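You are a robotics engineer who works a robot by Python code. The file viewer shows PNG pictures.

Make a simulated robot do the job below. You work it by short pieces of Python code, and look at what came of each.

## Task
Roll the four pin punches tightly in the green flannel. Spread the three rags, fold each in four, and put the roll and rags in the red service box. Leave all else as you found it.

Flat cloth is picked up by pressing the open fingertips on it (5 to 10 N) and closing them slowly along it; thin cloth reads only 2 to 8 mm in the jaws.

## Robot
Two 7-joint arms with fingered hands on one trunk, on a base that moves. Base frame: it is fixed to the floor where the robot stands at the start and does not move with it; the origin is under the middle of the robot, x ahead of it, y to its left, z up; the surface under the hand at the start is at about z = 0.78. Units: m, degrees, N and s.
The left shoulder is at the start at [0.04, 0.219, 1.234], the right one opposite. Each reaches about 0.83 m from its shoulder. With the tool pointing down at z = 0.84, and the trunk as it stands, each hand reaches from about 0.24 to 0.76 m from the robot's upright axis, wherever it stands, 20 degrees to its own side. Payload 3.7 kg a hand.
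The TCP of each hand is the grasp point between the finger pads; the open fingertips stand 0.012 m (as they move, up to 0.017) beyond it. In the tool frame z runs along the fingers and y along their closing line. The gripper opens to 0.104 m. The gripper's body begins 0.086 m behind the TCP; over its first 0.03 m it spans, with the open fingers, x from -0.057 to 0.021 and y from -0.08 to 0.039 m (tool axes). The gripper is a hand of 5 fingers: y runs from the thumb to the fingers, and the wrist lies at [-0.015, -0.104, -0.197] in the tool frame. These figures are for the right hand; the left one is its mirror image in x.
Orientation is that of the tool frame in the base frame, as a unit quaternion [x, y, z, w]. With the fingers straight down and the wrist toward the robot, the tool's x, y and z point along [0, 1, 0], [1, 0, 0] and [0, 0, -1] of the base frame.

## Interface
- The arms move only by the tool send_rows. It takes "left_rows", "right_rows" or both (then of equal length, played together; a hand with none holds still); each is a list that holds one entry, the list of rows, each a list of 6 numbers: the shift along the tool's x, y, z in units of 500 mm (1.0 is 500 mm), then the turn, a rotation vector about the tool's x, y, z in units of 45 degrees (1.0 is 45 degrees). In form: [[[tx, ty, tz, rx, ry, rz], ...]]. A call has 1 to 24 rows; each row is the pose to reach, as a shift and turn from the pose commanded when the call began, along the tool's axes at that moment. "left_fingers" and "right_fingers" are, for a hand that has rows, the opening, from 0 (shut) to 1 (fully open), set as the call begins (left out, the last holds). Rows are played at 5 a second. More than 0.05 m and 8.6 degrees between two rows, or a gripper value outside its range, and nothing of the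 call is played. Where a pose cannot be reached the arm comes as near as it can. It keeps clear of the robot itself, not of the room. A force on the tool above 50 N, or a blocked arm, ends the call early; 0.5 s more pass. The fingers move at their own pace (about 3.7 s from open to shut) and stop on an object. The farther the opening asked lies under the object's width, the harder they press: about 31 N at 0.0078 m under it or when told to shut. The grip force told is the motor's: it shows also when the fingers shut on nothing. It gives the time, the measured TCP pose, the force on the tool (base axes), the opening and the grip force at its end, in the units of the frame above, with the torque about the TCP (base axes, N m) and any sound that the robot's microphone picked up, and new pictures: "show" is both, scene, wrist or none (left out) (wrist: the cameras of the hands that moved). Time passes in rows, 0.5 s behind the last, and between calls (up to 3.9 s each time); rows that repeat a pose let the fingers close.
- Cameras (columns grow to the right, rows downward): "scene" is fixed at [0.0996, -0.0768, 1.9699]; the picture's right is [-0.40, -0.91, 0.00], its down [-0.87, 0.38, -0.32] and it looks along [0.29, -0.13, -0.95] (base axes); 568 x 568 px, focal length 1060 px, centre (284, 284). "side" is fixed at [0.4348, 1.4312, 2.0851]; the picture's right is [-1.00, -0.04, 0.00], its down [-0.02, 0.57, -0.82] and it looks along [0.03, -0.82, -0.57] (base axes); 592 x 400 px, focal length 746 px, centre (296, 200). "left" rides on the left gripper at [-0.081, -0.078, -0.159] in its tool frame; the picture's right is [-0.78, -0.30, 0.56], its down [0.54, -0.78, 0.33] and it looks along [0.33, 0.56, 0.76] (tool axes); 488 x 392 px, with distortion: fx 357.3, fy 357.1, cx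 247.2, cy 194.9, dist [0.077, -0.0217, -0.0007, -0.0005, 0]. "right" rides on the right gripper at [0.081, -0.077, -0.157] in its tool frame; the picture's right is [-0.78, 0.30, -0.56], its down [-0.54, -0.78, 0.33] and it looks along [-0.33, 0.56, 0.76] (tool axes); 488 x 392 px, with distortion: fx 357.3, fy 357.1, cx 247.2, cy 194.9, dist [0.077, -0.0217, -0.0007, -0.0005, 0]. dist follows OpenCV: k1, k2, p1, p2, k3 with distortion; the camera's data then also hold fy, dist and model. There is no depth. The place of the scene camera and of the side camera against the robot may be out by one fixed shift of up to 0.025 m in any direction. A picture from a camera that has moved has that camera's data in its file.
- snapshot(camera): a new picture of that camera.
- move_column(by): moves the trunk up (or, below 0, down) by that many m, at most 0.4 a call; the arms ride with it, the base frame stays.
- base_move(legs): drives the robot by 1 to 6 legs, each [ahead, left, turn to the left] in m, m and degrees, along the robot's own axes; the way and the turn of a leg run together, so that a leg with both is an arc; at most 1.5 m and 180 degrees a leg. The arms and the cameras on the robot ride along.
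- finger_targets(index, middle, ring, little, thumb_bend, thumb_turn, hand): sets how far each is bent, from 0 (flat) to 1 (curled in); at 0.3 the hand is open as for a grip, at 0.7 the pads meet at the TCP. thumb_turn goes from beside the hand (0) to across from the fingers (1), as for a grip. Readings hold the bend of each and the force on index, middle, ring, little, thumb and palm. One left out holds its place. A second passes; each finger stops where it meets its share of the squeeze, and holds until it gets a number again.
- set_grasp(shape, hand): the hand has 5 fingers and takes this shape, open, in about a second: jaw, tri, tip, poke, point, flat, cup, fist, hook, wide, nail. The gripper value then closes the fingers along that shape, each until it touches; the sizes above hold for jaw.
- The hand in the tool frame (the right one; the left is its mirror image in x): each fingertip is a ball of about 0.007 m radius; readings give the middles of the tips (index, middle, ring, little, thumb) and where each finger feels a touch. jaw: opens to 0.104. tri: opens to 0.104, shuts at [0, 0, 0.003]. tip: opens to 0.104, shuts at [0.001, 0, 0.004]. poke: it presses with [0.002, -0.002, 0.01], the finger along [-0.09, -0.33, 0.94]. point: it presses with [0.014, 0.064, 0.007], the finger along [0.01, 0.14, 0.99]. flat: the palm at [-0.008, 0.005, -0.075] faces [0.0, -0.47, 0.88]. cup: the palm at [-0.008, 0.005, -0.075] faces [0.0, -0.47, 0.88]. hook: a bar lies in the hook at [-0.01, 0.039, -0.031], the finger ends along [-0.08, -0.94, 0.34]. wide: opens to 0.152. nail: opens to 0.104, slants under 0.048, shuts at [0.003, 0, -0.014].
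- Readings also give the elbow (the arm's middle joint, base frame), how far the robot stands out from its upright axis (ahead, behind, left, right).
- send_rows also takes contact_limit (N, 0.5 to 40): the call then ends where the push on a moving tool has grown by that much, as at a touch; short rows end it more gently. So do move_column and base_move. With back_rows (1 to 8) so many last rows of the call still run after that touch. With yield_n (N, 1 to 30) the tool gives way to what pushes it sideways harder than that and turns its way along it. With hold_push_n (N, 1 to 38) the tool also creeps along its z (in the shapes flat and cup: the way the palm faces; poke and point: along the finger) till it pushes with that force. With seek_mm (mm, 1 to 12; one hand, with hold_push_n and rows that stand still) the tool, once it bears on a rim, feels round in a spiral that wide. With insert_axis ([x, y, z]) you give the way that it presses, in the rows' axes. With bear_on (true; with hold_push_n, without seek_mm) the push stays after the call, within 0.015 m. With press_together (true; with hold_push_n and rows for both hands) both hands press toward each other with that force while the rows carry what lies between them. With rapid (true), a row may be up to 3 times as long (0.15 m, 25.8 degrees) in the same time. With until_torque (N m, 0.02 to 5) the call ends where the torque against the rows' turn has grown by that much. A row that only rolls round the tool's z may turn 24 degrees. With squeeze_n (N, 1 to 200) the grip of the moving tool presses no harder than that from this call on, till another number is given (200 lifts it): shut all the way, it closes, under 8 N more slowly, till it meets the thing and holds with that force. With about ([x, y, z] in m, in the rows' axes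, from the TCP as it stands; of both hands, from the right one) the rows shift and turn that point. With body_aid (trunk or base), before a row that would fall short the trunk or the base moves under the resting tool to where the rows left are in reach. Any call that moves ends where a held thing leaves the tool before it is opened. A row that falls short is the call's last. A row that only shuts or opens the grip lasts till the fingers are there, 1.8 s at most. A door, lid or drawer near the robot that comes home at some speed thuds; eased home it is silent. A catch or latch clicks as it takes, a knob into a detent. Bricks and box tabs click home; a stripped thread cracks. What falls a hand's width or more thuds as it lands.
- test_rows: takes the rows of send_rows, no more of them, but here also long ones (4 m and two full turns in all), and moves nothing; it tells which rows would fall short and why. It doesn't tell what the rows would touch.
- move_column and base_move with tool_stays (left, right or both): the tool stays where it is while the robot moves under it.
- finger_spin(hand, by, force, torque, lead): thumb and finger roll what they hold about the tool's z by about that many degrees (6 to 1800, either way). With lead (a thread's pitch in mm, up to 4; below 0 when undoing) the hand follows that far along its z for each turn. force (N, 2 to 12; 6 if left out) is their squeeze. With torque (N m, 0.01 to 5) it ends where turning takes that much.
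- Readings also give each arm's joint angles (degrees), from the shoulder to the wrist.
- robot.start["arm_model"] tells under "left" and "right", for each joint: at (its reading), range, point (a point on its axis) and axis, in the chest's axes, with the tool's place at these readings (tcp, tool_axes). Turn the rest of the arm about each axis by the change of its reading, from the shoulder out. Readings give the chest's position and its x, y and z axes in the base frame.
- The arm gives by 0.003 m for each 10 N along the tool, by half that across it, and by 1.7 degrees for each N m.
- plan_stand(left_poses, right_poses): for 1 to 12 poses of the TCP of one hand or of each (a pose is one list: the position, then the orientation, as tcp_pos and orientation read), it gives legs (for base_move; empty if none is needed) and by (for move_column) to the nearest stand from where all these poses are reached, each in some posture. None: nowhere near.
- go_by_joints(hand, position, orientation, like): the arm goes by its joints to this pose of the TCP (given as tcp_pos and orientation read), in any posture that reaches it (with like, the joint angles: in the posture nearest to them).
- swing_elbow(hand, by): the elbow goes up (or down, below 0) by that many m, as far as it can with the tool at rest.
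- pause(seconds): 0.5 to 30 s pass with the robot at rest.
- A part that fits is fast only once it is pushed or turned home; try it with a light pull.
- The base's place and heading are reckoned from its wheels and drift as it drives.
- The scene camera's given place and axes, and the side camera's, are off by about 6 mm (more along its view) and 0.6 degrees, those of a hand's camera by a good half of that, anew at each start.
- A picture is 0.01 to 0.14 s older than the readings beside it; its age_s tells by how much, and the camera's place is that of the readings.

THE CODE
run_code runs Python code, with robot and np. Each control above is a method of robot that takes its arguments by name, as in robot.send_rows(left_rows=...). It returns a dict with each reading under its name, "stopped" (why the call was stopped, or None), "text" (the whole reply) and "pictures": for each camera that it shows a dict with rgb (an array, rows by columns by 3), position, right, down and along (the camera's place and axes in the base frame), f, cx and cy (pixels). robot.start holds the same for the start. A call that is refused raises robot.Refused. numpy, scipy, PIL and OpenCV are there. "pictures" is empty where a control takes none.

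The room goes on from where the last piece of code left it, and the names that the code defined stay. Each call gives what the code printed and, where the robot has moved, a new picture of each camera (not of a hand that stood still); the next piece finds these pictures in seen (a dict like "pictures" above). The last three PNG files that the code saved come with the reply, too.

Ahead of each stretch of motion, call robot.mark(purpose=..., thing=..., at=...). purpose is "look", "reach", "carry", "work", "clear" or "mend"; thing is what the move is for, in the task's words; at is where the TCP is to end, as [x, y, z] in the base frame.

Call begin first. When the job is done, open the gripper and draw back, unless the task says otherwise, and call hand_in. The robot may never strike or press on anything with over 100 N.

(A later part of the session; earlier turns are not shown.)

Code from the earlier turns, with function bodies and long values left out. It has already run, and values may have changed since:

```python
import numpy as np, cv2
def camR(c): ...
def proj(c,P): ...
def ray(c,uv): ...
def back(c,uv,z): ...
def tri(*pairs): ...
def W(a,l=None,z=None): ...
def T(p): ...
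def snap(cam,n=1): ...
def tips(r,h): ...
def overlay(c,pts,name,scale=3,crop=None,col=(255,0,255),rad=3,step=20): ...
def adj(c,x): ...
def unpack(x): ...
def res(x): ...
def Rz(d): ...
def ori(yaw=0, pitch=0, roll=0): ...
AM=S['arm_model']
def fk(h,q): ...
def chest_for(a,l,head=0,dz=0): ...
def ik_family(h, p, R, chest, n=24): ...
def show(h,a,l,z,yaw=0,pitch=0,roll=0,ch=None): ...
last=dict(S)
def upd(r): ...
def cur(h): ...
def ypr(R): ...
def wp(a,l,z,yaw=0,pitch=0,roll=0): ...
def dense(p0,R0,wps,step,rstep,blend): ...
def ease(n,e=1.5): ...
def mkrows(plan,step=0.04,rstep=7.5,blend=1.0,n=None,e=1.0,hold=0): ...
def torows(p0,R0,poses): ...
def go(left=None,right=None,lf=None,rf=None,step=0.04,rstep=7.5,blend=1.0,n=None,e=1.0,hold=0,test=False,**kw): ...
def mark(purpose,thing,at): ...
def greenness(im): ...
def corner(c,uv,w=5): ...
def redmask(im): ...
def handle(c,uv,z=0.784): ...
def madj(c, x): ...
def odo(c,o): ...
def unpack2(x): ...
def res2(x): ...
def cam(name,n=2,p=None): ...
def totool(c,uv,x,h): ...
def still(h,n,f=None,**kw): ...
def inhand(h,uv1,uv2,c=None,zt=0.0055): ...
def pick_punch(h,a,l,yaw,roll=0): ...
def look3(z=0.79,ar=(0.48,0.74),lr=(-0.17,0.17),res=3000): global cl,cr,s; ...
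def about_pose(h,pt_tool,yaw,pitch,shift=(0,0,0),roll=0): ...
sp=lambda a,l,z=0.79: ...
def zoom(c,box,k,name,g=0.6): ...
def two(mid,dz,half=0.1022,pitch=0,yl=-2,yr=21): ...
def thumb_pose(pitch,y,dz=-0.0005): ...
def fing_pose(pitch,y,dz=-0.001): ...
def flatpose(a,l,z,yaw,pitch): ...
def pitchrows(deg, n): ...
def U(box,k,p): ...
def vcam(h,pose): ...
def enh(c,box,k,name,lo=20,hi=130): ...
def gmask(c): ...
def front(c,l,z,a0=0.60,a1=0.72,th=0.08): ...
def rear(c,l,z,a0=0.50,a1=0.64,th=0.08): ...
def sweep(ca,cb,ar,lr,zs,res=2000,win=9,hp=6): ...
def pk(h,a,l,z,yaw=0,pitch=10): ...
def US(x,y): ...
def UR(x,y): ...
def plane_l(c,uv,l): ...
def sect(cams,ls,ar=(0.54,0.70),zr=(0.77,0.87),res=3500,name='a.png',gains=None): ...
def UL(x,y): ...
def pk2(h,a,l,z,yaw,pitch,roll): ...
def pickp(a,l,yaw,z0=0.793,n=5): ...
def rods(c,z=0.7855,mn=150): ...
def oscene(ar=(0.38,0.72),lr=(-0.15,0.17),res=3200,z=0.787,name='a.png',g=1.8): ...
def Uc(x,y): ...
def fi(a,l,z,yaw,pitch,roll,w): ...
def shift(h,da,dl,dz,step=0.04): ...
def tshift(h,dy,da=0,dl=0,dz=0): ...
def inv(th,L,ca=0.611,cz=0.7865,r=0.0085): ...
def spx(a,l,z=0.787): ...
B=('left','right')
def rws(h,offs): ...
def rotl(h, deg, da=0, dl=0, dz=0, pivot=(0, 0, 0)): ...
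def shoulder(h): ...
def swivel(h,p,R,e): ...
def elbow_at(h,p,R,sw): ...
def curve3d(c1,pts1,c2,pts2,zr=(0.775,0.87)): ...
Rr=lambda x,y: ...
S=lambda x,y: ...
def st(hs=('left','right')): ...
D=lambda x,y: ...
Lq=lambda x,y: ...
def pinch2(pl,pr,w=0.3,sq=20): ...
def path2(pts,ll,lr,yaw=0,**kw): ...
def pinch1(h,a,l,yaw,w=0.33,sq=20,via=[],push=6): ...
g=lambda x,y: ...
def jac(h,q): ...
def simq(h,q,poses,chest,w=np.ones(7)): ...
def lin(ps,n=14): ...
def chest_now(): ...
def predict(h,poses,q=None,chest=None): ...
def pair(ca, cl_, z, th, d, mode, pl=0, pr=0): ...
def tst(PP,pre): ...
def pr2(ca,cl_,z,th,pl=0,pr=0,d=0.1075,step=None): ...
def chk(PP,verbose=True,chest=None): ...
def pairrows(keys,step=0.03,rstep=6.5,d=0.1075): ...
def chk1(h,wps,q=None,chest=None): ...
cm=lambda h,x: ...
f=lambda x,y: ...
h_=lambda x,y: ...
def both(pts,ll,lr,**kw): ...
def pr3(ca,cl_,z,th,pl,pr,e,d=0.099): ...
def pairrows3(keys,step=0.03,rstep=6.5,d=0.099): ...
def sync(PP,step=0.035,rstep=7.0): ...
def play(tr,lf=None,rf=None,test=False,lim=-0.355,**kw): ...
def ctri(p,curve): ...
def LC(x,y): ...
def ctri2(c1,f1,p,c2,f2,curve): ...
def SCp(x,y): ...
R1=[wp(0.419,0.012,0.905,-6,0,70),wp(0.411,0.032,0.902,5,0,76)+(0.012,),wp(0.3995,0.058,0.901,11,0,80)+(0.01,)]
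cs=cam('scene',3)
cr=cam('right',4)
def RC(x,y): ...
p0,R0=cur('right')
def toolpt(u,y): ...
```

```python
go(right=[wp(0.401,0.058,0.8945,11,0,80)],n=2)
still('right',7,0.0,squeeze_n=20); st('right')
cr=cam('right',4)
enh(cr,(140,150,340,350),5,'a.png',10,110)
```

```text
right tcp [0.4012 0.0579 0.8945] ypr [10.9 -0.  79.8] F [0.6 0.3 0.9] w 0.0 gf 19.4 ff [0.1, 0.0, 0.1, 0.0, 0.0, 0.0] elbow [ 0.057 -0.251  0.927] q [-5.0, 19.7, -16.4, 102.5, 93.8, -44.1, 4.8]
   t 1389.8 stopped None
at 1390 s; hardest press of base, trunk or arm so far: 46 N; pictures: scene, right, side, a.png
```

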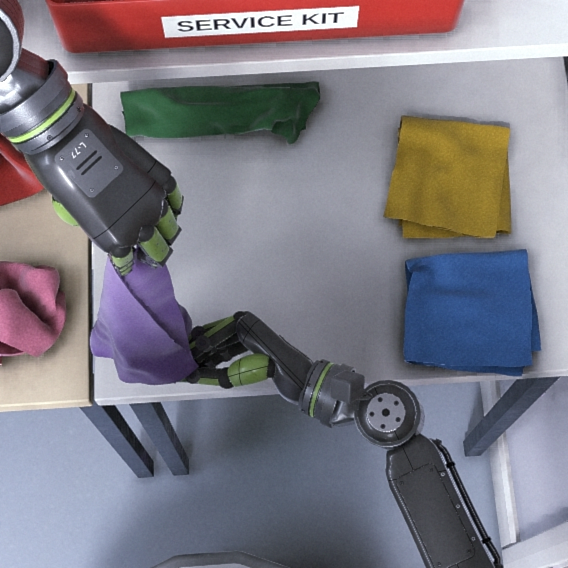

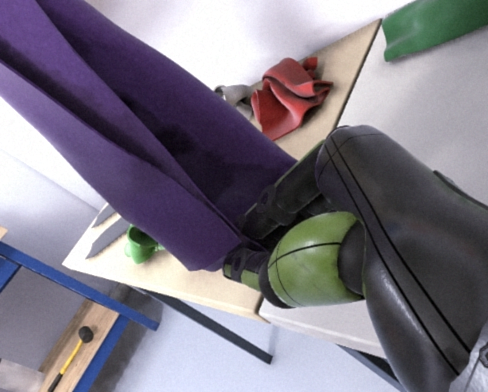

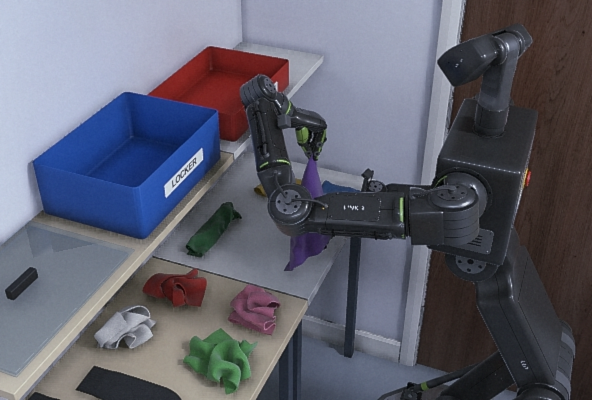

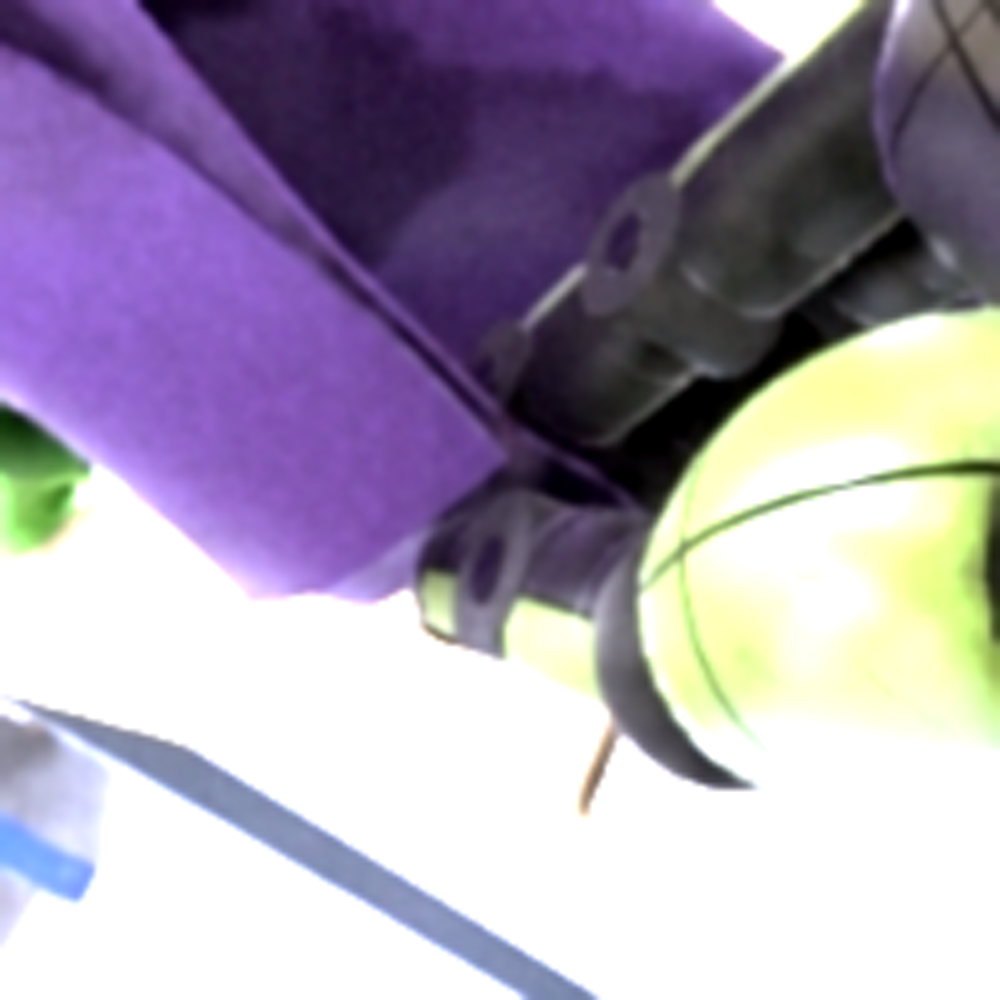

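```python
print(np.linalg.norm(cur('left')[0]-cur('right')[0]))
def flag(c,phi,d,ol,orr):
    u=np.array([0,np.cos(np.radians(phi)),np.sin(np.radians(phi))])*d/2
    return wp(*(np.array(c)+u),*ol),wp(*(np.array(c)-u),*orr)
PP=[flag((0.425,0.04,1.028),72,0.25,(-122,12,0),(0,5,64)),flag((0.44,0.015,1.04),48,0.246,(-105,18,0),(-5,18,40)),flag((0.455,0.0,1.05),22,0.246,(-92,24,0),(-4,34,18)),flag((0.47,-0.008,1.055),1,0.248,(-82,28,0),(0,46,0))]
chk(PP)
tr=sync(PP,0.025,6); play(tr,test='q')
print([round(float(np.linalg.norm(a[0]-b[0])),3) for a,b in zip(tr['left'],tr['right'])])
```

```text
0.25793586412129677
left [0.425 0.079 1.147] [ 77.  20. -53.  85. 117. -95. -52.] elbow [0.352 0.39  1.174] wrist [0.514 0.192 1.318] mg 10.0
left [0.44  0.097 1.131] [ 70.  30. -50.  94. 114. -82. -44.] elbow [0.324 0.439 1.145] wrist [0.496 0.248 1.287] mg 20.0
left [0.455 0.114 1.096] [ 61.  38. -47. 101. 110. -69. -41.] elbow [0.286 0.476 1.111] wrist [0.476 0.289 1.234] mg 33.0
left [0.47  0.116 1.057] [ 52.  41. -47. 104. 104. -57. -40.] elbow [0.257 0.491 1.086] wrist [0.459 0.301 1.182] mg 40.0
right [0.425 0.001 0.909] [ -8.  27. -13. 115.  68. -37.  24.] elbow [ 0.042 -0.288  0.944] wrist [ 0.315 -0.182  0.973] mg 29.0
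right [ 0.44  -0.067  0.949] [-11.  27.  -4. 131.  35. -48.  35.] elbow [ 0.03  -0.293  0.947] wrist [ 0.285 -0.193  1.051] mg 13.0
right [ 0.455 -0.114  1.004] [-10.  25.  -3. 142.  11. -55.  31.] elbow [ 0.036 -0.279  0.94 ] wrist [ 0.261 -0.176  1.097] mg 2.0
right [ 0.47  -0.132  1.053] [ -6.  20.  -8. 145. -10. -57.  26.] elbow [ 0.055 -0.252  0.928] wrist [ 0.256 -0.147  1.115] mg -1.0
left n 17 elbow l min 0.355 max 0.491 zmin 1.086 zmax 1.192 amax 0.365 wrist l min 0.156 q end [ 52.  41. -47. 104. 104. -57. -40.] margin [ 89.  37.  92.  40.  46.  12. 110.]
right n 17 elbow l min -0.296 max -0.254 zmin 0.929 zmax 0.949 amax 0.056 wrist l min -0.192 q end [ -6.  20.  -9. 145. -11. -57.  26.] margin [ 55.  43. 131.  -1.  73.  58. 137.]
[0.255, 0.252, 0.25, 0.248, 0.245, 0.243, 0.242, 0.244, 0.243, 0.241, 0.24, 0.241, 0.244, 0.243, 0.243, 0.246, 0.248]
at 1390 s; hardest press of base, trunk or arm so far: 46 N; pictures: none, as the robot has not moved
```

```python
PP=[flag((0.432,0.04,1.028),72,0.252,(-122,12,0),(0,5,64)),flag((0.458,0.018,1.04),48,0.249,(-105,18,0),(-5,16,40)),flag((0.482,0.003,1.048),22,0.249,(-92,24,0),(-4,30,18)),flag((0.497,-0.005,1.052),1,0.25,(-82,28,0),(0,42,0))]
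tr=sync(PP,0.022,5.5); play(tr,test='q')
mark('work','purple rag',[0.497,-0.13,1.05])
play(tr); st()
cs=cam('scene',2); cs=cam('scene',3); cr=cam('right',3); cl=cam('left',3); cd=cam('side',3)
enh(cs,(60,140,420,400),3,'b.png',10,170)
enh(cd,(250,130,370,300),6,'a.png',10,150)
```

```text
left n 18 elbow l min 0.354 max 0.479 zmin 1.087 zmax 1.193 amax 0.365 wrist l min 0.155 q end [ 54.  38. -47.  97. 105. -59. -44.] margin [ 88.  37.  92.  47.  46.  12. 110.]
right n 18 elbow l min -0.295 max -0.256 zmin 0.930 zmax 0.947 amax 0.103 wrist l min -0.191 q end [  4.  25. -12. 140.  -8. -64.  31.] margin [ 59.  44. 131.   4.  72.  51. 134.]
left tcp [0.4967 0.1195 1.0539] ypr [-82.   28.5  -0.1] F [-0.1 -2.4  0.6] w 0.0 gf 20.0 ff [0.0, 0.0, 0.0, 0.0, 0.0, 0.0] elbow [0.267 0.481 1.088] q [53.9, 39.1, -47.1, 97.9, 106.4, -58.5, -44.4]
right tcp [ 0.4966 -0.1282  1.0503] ypr [-0.1 42.   0.1] F [0.2 3.1 0.7] w 0.0 gf 19.8 ff [0.1, 0.0, 0.0, 0.1, 0.0, 0.0] elbow [ 0.103 -0.272  0.937] q [3.7, 23.7, -12.5, 140.7, -8.0, -64.8, 29.6]
   t 1394.0 stopped None
at 1397 s; hardest press of base, trunk or arm so far: 46 N; pictures: scene, right, left, side, b.png, a.png
```

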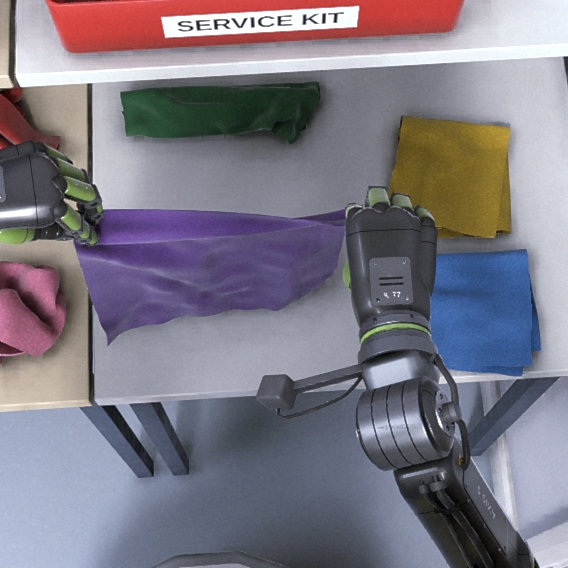

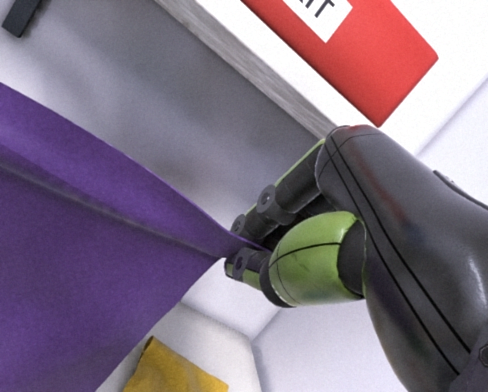

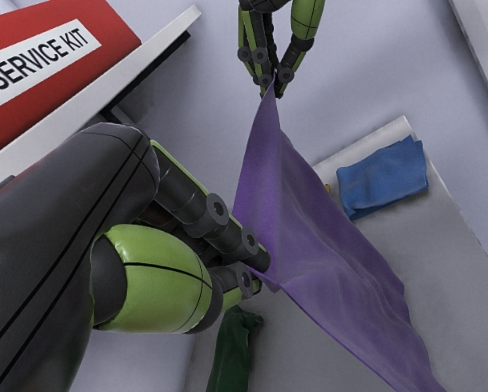

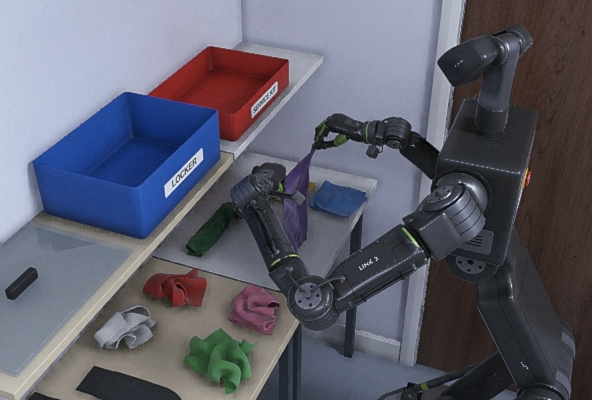

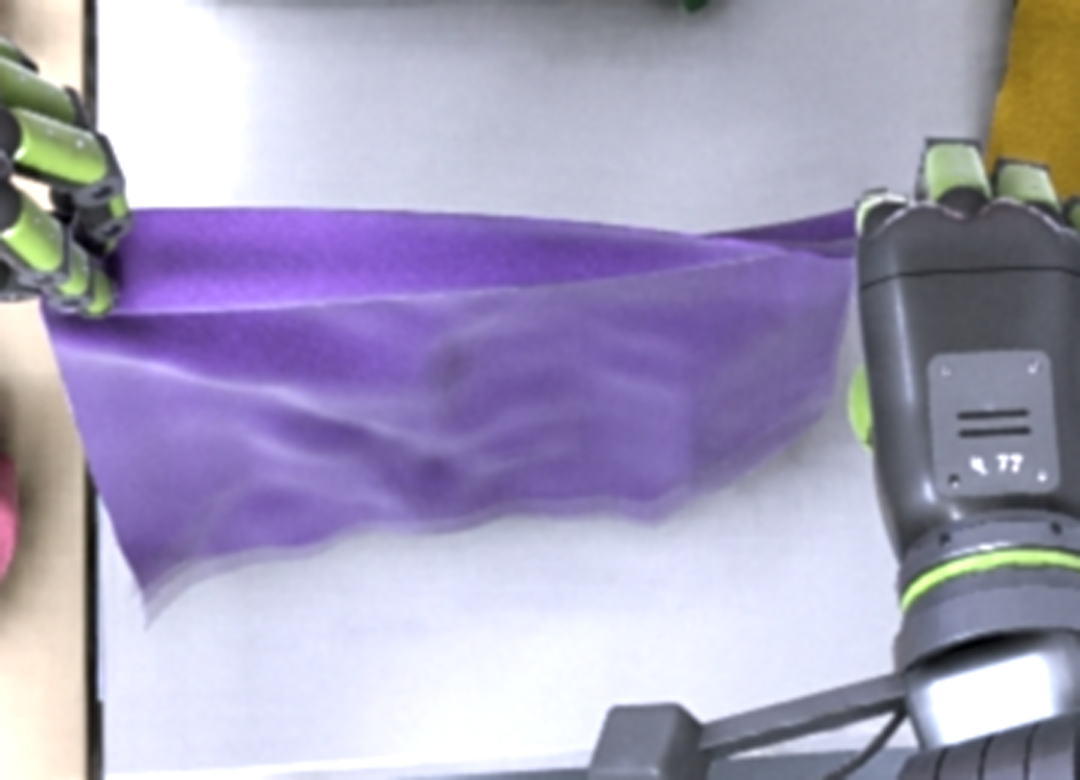

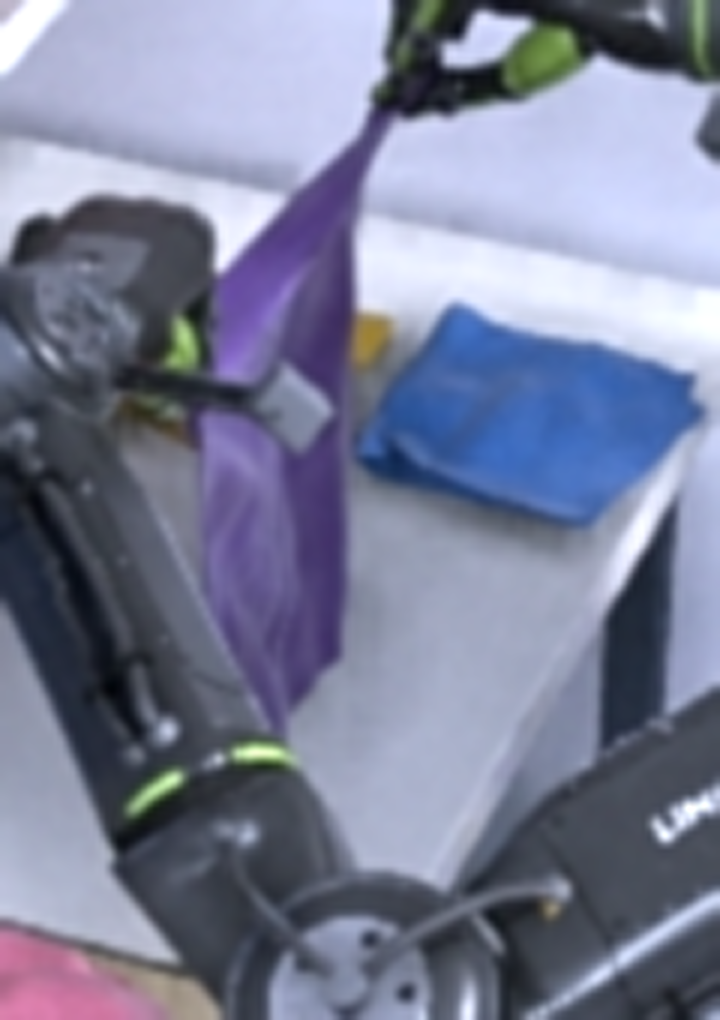

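```python
def PF(a,z,pr_,yl,pl,ll=0.116,lr=-0.128): return wp(a,ll,z+0.004,yl,pl,0),wp(a,lr,z,0,pr_,0)
c0=T(chest_now()[0]);print(c0)
chA=(chest_now()[0]+W(-0.105,0,0)-W(0,0,0),chest_now()[1])
def sim(h,p0R0,wps,q,ch):
    p0,R0=p0R0;rg=np.array(AM[h]['range'])
    for w in wps:
        f,Ln=dense(p0,R0,[w[:2]],0.02,5,0.01);ps=[f(s) for s in np.linspace(0,Ln,int(Ln)+2)]
        Q,P=predict(h,ps,q,ch);q=Q[-1];p0,R0=w[:2]
        print(h,T(p0).round(3),q.round(0),'elbow',P[-1,3].round(3),'wrist',P[-1,5].round(3),'mg',np.minimum(Q-rg[:,0],rg[:,1]-Q).min().round(0))
    return q,(p0,R0)
S1=[PF(0.368,0.95,36,-78,26),PF(0.366,0.83,24,-75,24),PF(0.42,0.806,20,-72,22),PF(0.49,0.803,14,-68,22)]
S2=[PF(0.67,0.80,6,-58,22)]
for k,h in enumerate(B):
    d=W(0.105,0,0)-W(0,0,0)
    q,pR=sim(h,(cur(h)[0]-d,cur(h)[1]),[s[k] for s in S1],last[h+'_joint angles'],chA)
    sim(h,(pR[0]+d,pR[1]),[s[k] for s in S2],q,chest_now())
cs=cam('scene',3)
enh(cs,(60,140,420,400),3,'b.png',10,170)
```

```text
[0.0215 0.0695 1.2271]
left [0.368 0.116 0.954] [ 43.  41. -52. 101.  98. -48. -47.] elbow [0.127 0.489 1.051] wrist [0.345 0.295 1.086] mg 43.0
left [0.366 0.116 0.834] [ 33.  36. -54.  89.  97. -41. -60.] elbow [0.103 0.465 1.009] wrist [0.335 0.29  0.972] mg 43.0
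left [0.42  0.116 0.81 ] [ 38.  28. -54.  74.  98. -43. -65.] elbow [0.133 0.429 1.007] wrist [0.381 0.283 0.954] mg 51.0
left [0.49  0.116 0.807] [ 45.  19. -51.  54. 101. -46. -74.] elbow [0.173 0.381 1.019] wrist [0.44  0.28  0.951] mg 42.0
left [0.67  0.116 0.804] [ 55.   5. -46.  23. 105. -44. -85.] elbow [0.322 0.309 1.055] wrist [0.592 0.269 0.948] mg 21.0
right [ 0.368 -0.128  0.95 ] [-10.  23. -13. 134. -14. -51.  33.] elbow [-0.074 -0.266  0.935] wrist [ 0.168 -0.143  1.048] mg 4.0
right [ 0.366 -0.128  0.83 ] [-11.  21. -16. 118. -13. -46.  34.] elbow [-0.077 -0.258  0.932] wrist [ 0.19  -0.143  0.968] mg 10.0
right [ 0.42  -0.128  0.806] [  1.  21. -18. 105.  -7. -47.  32.] elbow [-0.017 -0.253  0.929] wrist [ 0.254 -0.143  0.956] mg 26.0
right [ 0.49  -0.128  0.803] [ 17.  19. -22.  89.   3. -51.  27.] elbow [ 0.066 -0.241  0.944] wrist [ 0.341 -0.143  0.969] mg 39.0
right [ 0.67  -0.128  0.8  ] [ 36.  14. -24.  63.  12. -52.  20.] elbow [ 0.26  -0.213  0.988] wrist [ 0.545 -0.143  0.985] mg 37.0
at 1397 s; hardest press of base, trunk or arm so far: 46 N; pictures: b.png
```

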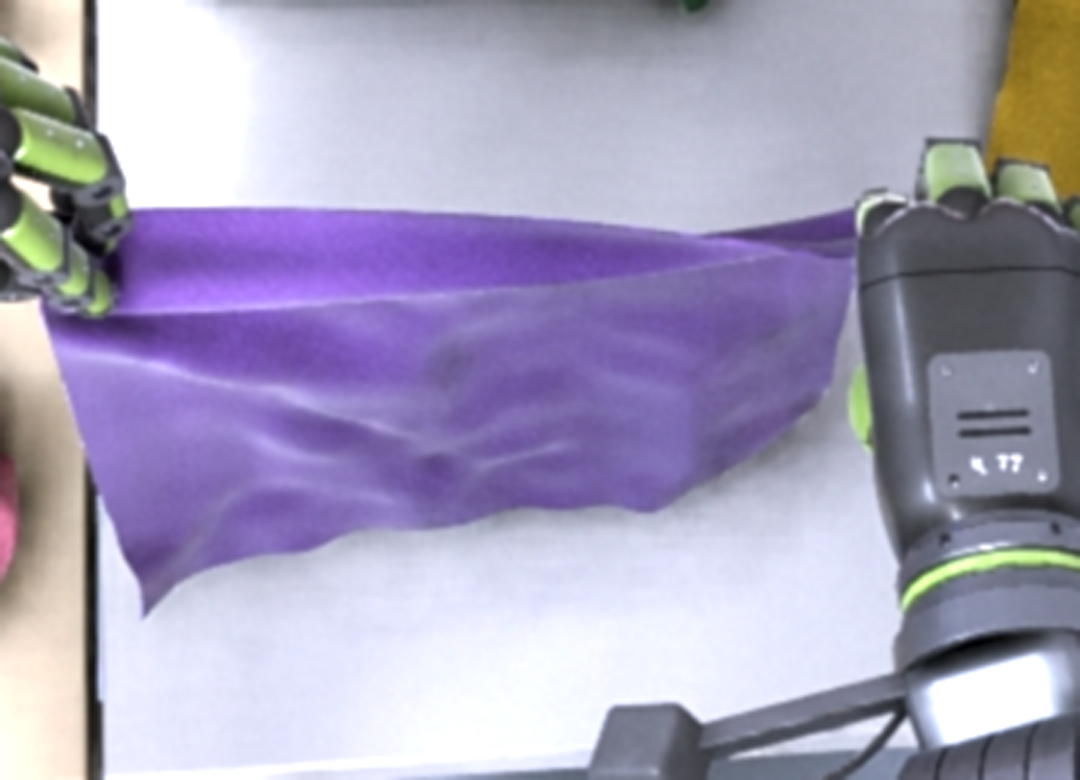

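```python
mark('work','purple rag',[0.366,-0.128,0.83])
upd(robot.base_move(legs=[[-0.105,0,0]])); st()
S=[PF(0.368,0.95,36,-78,26,0.116,-0.128)]
tr=sync(S,0.03,6); play(tr); st()
cs=cam('scene',2); cs=cam('scene',3); cr=cam('right',3); cl=cam('left',3); cd=cam('side',3)
enh(cs,(60,300,420,520),3,'b.png',10,170)
enh(cd,(280,170,400,330),6,'a.png',10,150)
```

```text
left tcp [0.3912 0.1186 1.0536] ypr [-82.   28.5   0.1] F [ 0.3 -2.6  0.9] w 0.0 gf 19.2 ff [0.0, 0.0, 0.0, 0.0, 0.1, 0.0] elbow [0.162 0.48  1.088] q [53.9, 39.1, -47.1, 97.7, 106.5, -58.5, -44.6]
right tcp [ 0.3913 -0.1296  1.0509] ypr [-0.1 42.   0.1] F [0.2 2.9 1. ] w 0.0 gf 20.0 ff [0.0, 0.0, 0.0, 0.0, 0.0, 0.0] elbow [-0.001 -0.274  0.937] q [3.8, 23.7, -12.5, 140.7, -7.9, -64.8, 29.6]
   t 1399.1 stopped None
left tcp [0.3682 0.1154 0.9536] ypr [-77.9  26.1  -0.2] F [ 0.1 -0.5  0.6] w 0.0 gf 20.0 ff [0.1, 0.0, 0.0, 0.0, 0.0, 0.0] elbow [0.124 0.485 1.05 ] q [41.9, 40.7, -50.3, 101.2, 97.9, -48.9, -46.8]
right tcp [ 0.3685 -0.1283  0.9495] ypr [ 0.2 36.  -0.4] F [0.2 0.9 0.8] w 0.0 gf 19.6 ff [0.1, 0.1, 0.0, 0.1, 0.1, 0.0] elbow [-0.074 -0.264  0.933] q [-10.2, 21.7, -13.2, 134.2, -14.8, -51.9, 32.4]
   t 1401.3 stopped None
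at 1401 s; hardest press of base, trunk or arm so far: 46 N; pictures: scene, right, left, side, b.png, a.png
```

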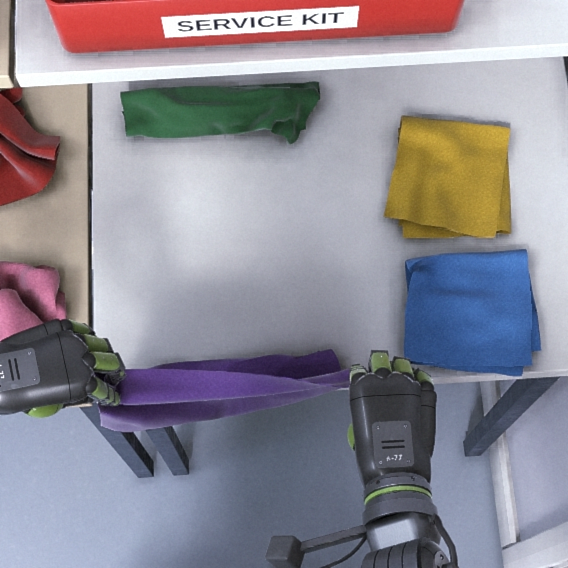

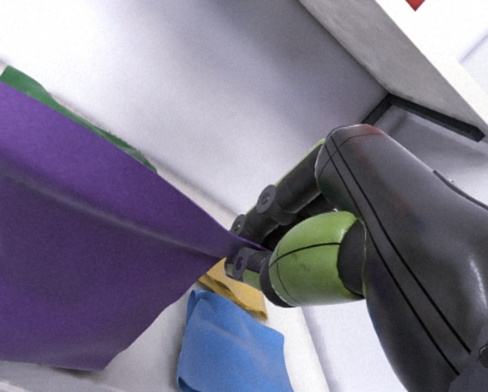

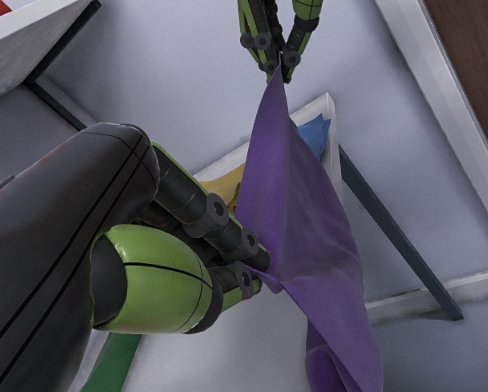

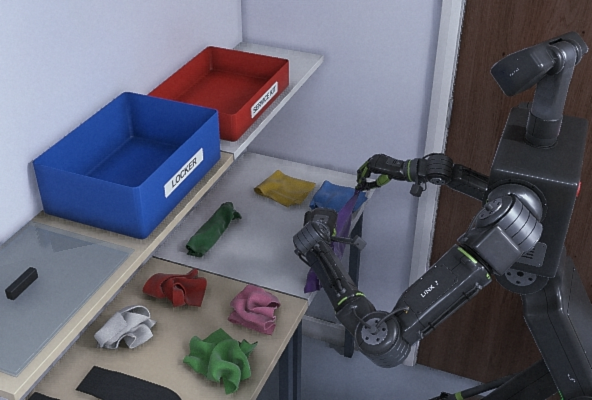

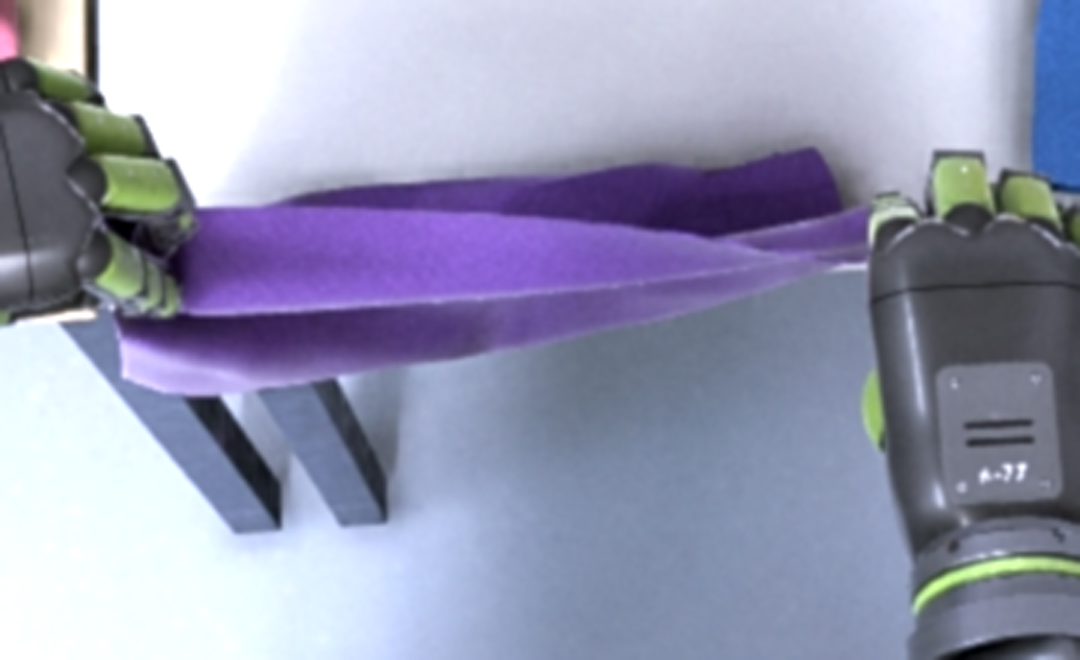

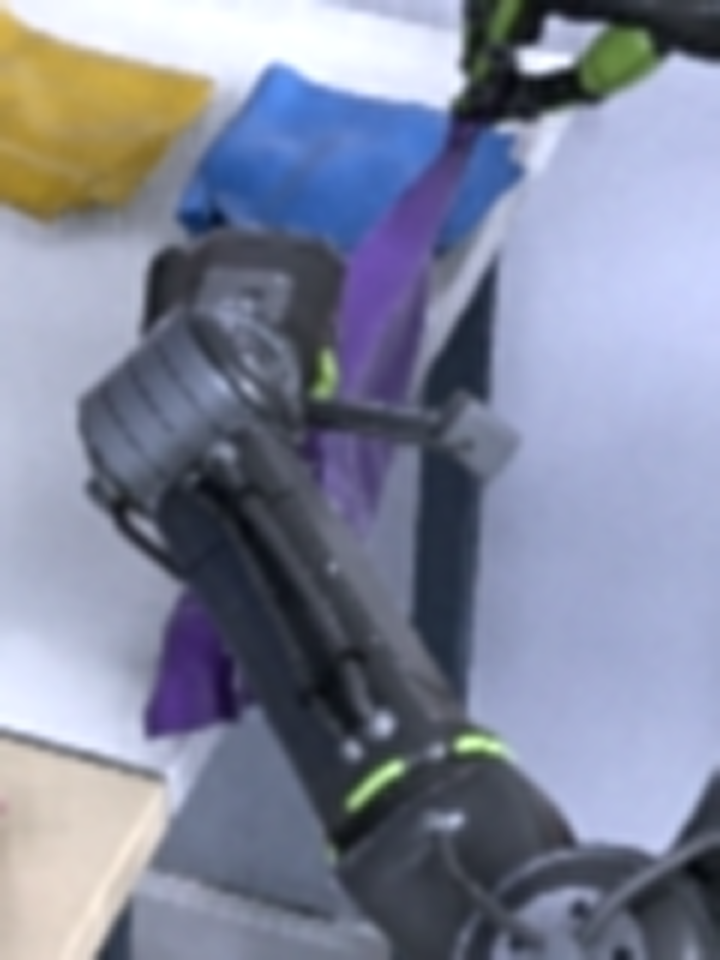

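```python
S=[PF(0.335,0.89,30,-77,25,0.116,-0.128),PF(0.345,0.835,24,-75,24,0.116,-0.128)]
tr=sync(S,0.028,6); play(tr,test='q'); play(tr); st()
cs=cam('scene',2); cs=cam('scene',3); cr=cam('right',3); cl=cam('left',3); cd=cam('side',3)
enh(cs,(60,340,420,560),3,'b.png',10,170)
enh(cd,(280,200,400,380),5,'a.png',10,150)
```

```text
left n 6 elbow l min 0.475 max 0.491 zmin 1.010 zmax 1.045 amax 0.119 wrist l min 0.290 q end [ 31.  38. -54.  95.  94. -40. -57.] margin [ 97.  61.  93.  42.  67.  67. 115.]
right n 6 elbow l min -0.264 max -0.259 zmin 0.934 zmax 0.938 amax -0.081 wrist l min -0.143 q end [-15.  21. -15. 122. -14. -47.  34.] margin [ 49.  44. 132.  11. 148.  64. 138.]
left tcp [0.3452 0.1157 0.8395] ypr [-75.3  23.9   0.2] F [-0.  -1.4  0.7] w 0.0 gf 19.8 ff [0.1, 0.0, 0.1, 0.0, 0.0, 0.0] elbow [0.089 0.476 1.012] q [30.8, 38.7, -54.0, 95.5, 94.2, -39.6, -57.1]
right tcp [ 0.3458 -0.1281  0.8352] ypr [-0.2 24.2  0.2] F [0.3 2.  0.7] w 0.0 gf 19.9 ff [0.1, 0.0, 0.0, 0.0, 0.0, 0.0] elbow [-0.098 -0.26   0.934] q [-14.8, 20.8, -15.0, 122.2, -14.4, -46.6, 34.4]
   t 1403.8 stopped None
at 1406 s; hardest press of base, trunk or arm so far: 46 N; pictures: scene, right, left, side, b.png, a.png
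```

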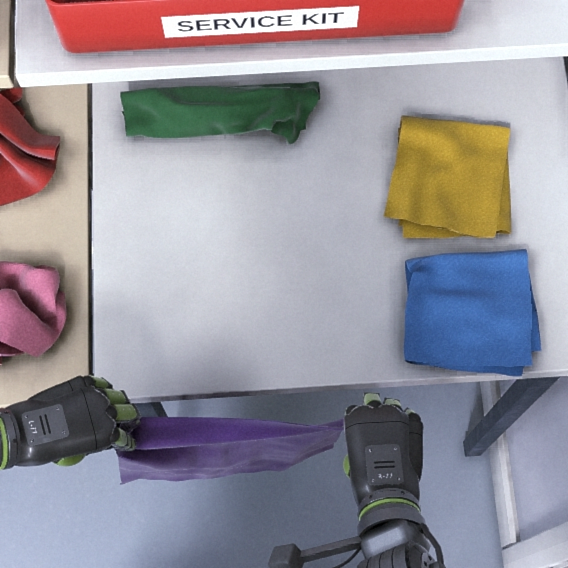

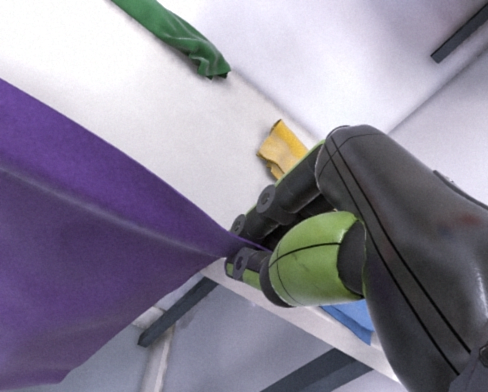

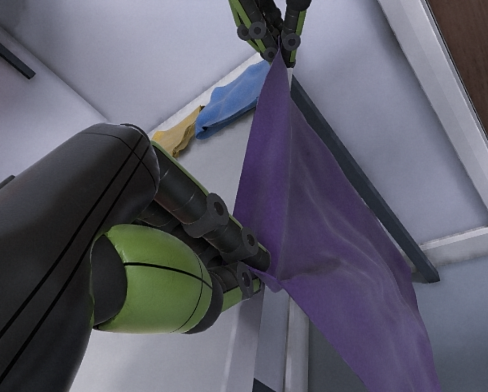

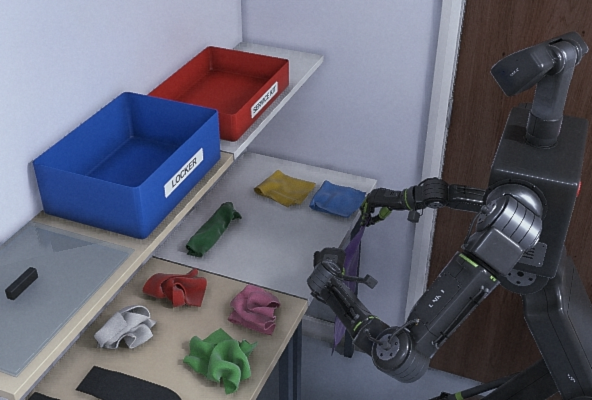

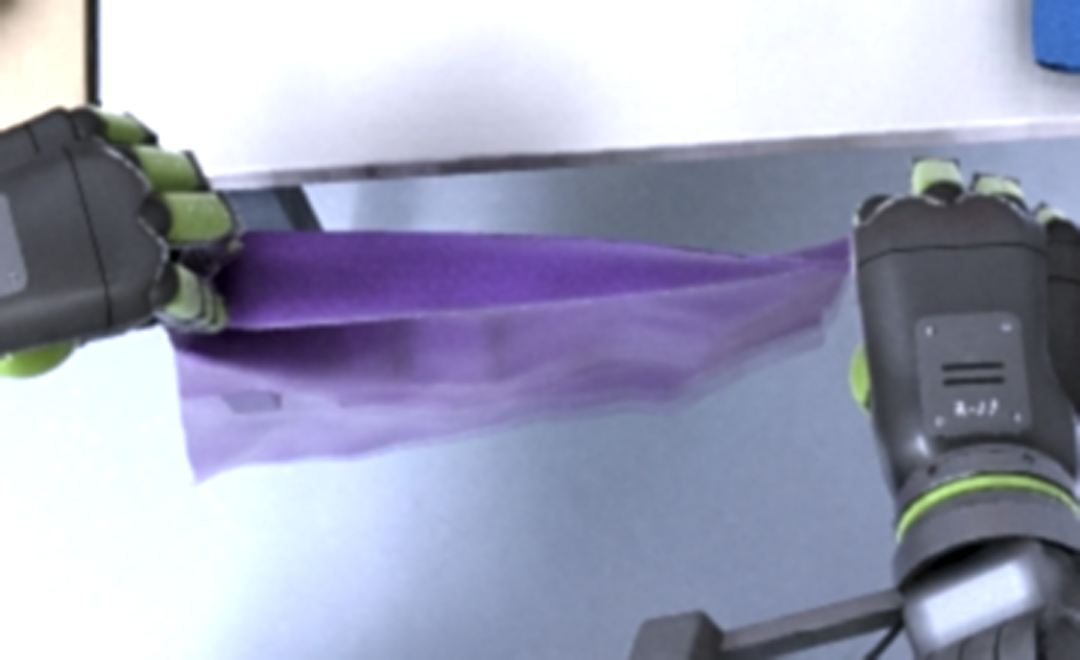

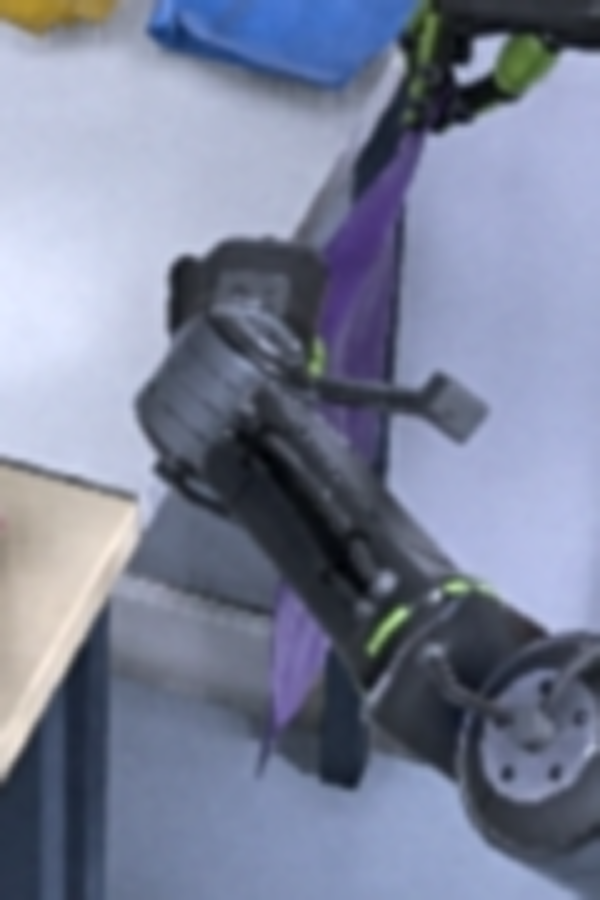

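```python
mark('work','purple rag',[0.665,-0.133,0.80])
S=[PF(0.39,0.818,22,-73,23,0.113,-0.130),PF(0.43,0.808,20,-72,22,0.112,-0.131),PF(0.49,0.804,14,-68,22,0.111,-0.132)]
tr=sync(S,0.024,6); play(tr); st()
upd(robot.base_move(legs=[[0.105,0,0]])); st()
cs=cam('scene',3); cr=cam('right',2); cl=cam('left',2)
print(T(chest_now()[0]))
```

```text
left tcp [0.4909 0.111  0.8084] ypr [-67.9  22.3  -0.4] F [-0.1 -1.4  0.8] w 0.0 gf 20.3 ff [0.1, 0.1, 0.0, 0.0, 0.0, 0.0] elbow [0.17  0.377 1.016] q [44.0, 18.5, -49.6, 54.9, 99.6, -46.4, -72.5]
right tcp [ 0.4891 -0.1318  0.8038] ypr [-0.  14.   0.2] F [-0.2  1.7  0.7] w 0.0 gf 19.7 ff [0.0, 0.0, 0.1, 0.1, 0.0, 0.1] elbow [ 0.063 -0.247  0.943] q [16.4, 19.1, -21.1, 90.6, 2.6, -51.8, 27.2]
   t 1408.5 stopped None
left tcp [0.5945 0.1125 0.8082] ypr [-67.9  22.3  -0.2] F [-0.1 -1.4  0.7] w 0.0 gf 19.9 ff [0.0, 0.1, 0.1, 0.1, 0.1, 0.1] elbow [0.273 0.379 1.016] q [43.9, 18.5, -49.6, 55.1, 99.5, -46.3, -72.4]
right tcp [ 0.593  -0.1306  0.8036] ypr [-0.1 13.9  0.3] F [0.3 1.9 0.6] w 0.0 gf 20.3 ff [0.1, 0.0, 0.0, 0.0, 0.1, 0.0] elbow [ 0.166 -0.245  0.943] q [16.5, 19.2, -21.1, 90.6, 2.8, -51.9, 27.2]
   t 1410.5 stopped None
[0.0215 0.0689 1.2267]
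at 1411 s; hardest press of base, trunk or arm so far: 46 N; pictures: scene, right, left, side
```

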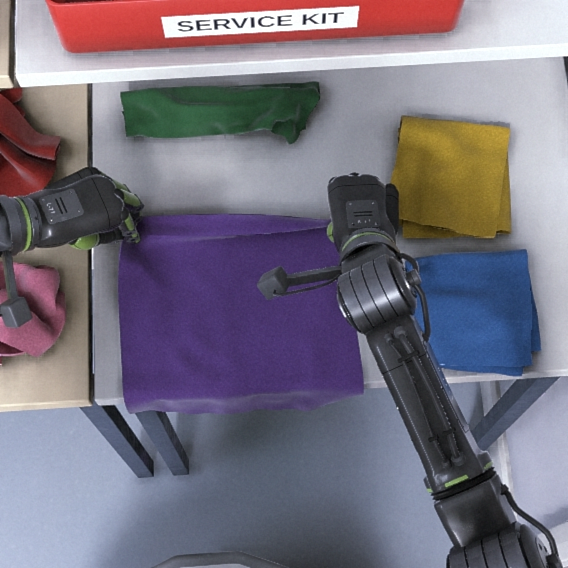

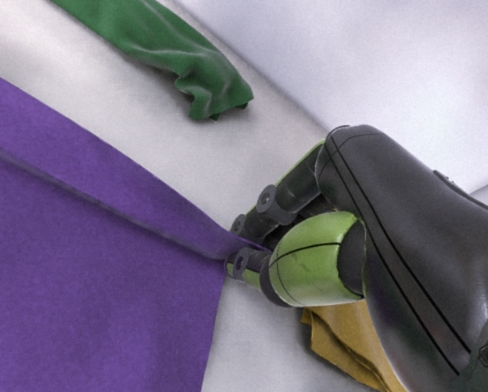

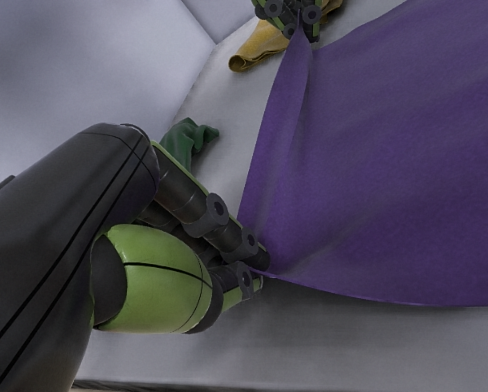

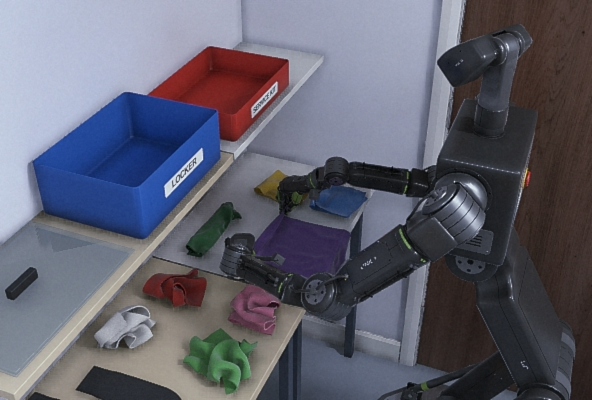

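```python
S=[PF(0.63,0.803,10,-63,22,0.1115,-0.131),PF(0.668,0.80,6,-58,22,0.111,-0.131)]
tr=sync(S,0.02,6); play(tr,test='q'); play(tr); st()
cs=cam('scene',3); cr=cam('right',2); cl=cam('left',3)
oscene((0.38,0.76),(-0.22,0.17),2500,name='a.png',g=2.0)
enh(cl,(170,170,350,370),5,'b.png',10,120)
```

```text
left n 5 elbow l min 0.309 max 0.371 zmin 1.018 zmax 1.051 amax 0.319 wrist l min 0.264 q end [ 54.   5. -45.  25. 103. -43. -83.] margin [111.  28.  98.  23.  61.  69.  89.]
right n 5 elbow l min -0.241 max -0.215 zmin 0.947 zmax 0.986 amax 0.258 wrist l min -0.146 q end [ 36.  14. -24.  64.  12. -52.  19.] margin [ 85.  37. 123.  57. 152.  62. 146.]
left tcp [0.6677 0.1108 0.804 ] ypr [-58.   22.2   0.2] F [ 0.  -0.6  0.7] w 0.0 gf 20.0 ff [0.0, 0.0, 0.0, 0.0, 0.0, 0.0] elbow [0.314 0.315 1.046] q [52.6, 6.4, -44.2, 28.7, 100.8, -43.1, -81.0]
right tcp [ 0.6676 -0.1305  0.8003] ypr [0.1 6.  0.2] F [0.1 1.3 1. ] w 0.0 gf 20.2 ff [0.0, 0.0, 0.0, 0.0, 0.0, 0.0] elbow [ 0.255 -0.216  0.984] q [35.0, 14.1, -23.5, 65.4, 11.2, -52.9, 19.5]
   t 1413.1 stopped None
at 1413 s; hardest press of base, trunk or arm so far: 46 N; pictures: scene, right, left, side, a.png, b.png
```

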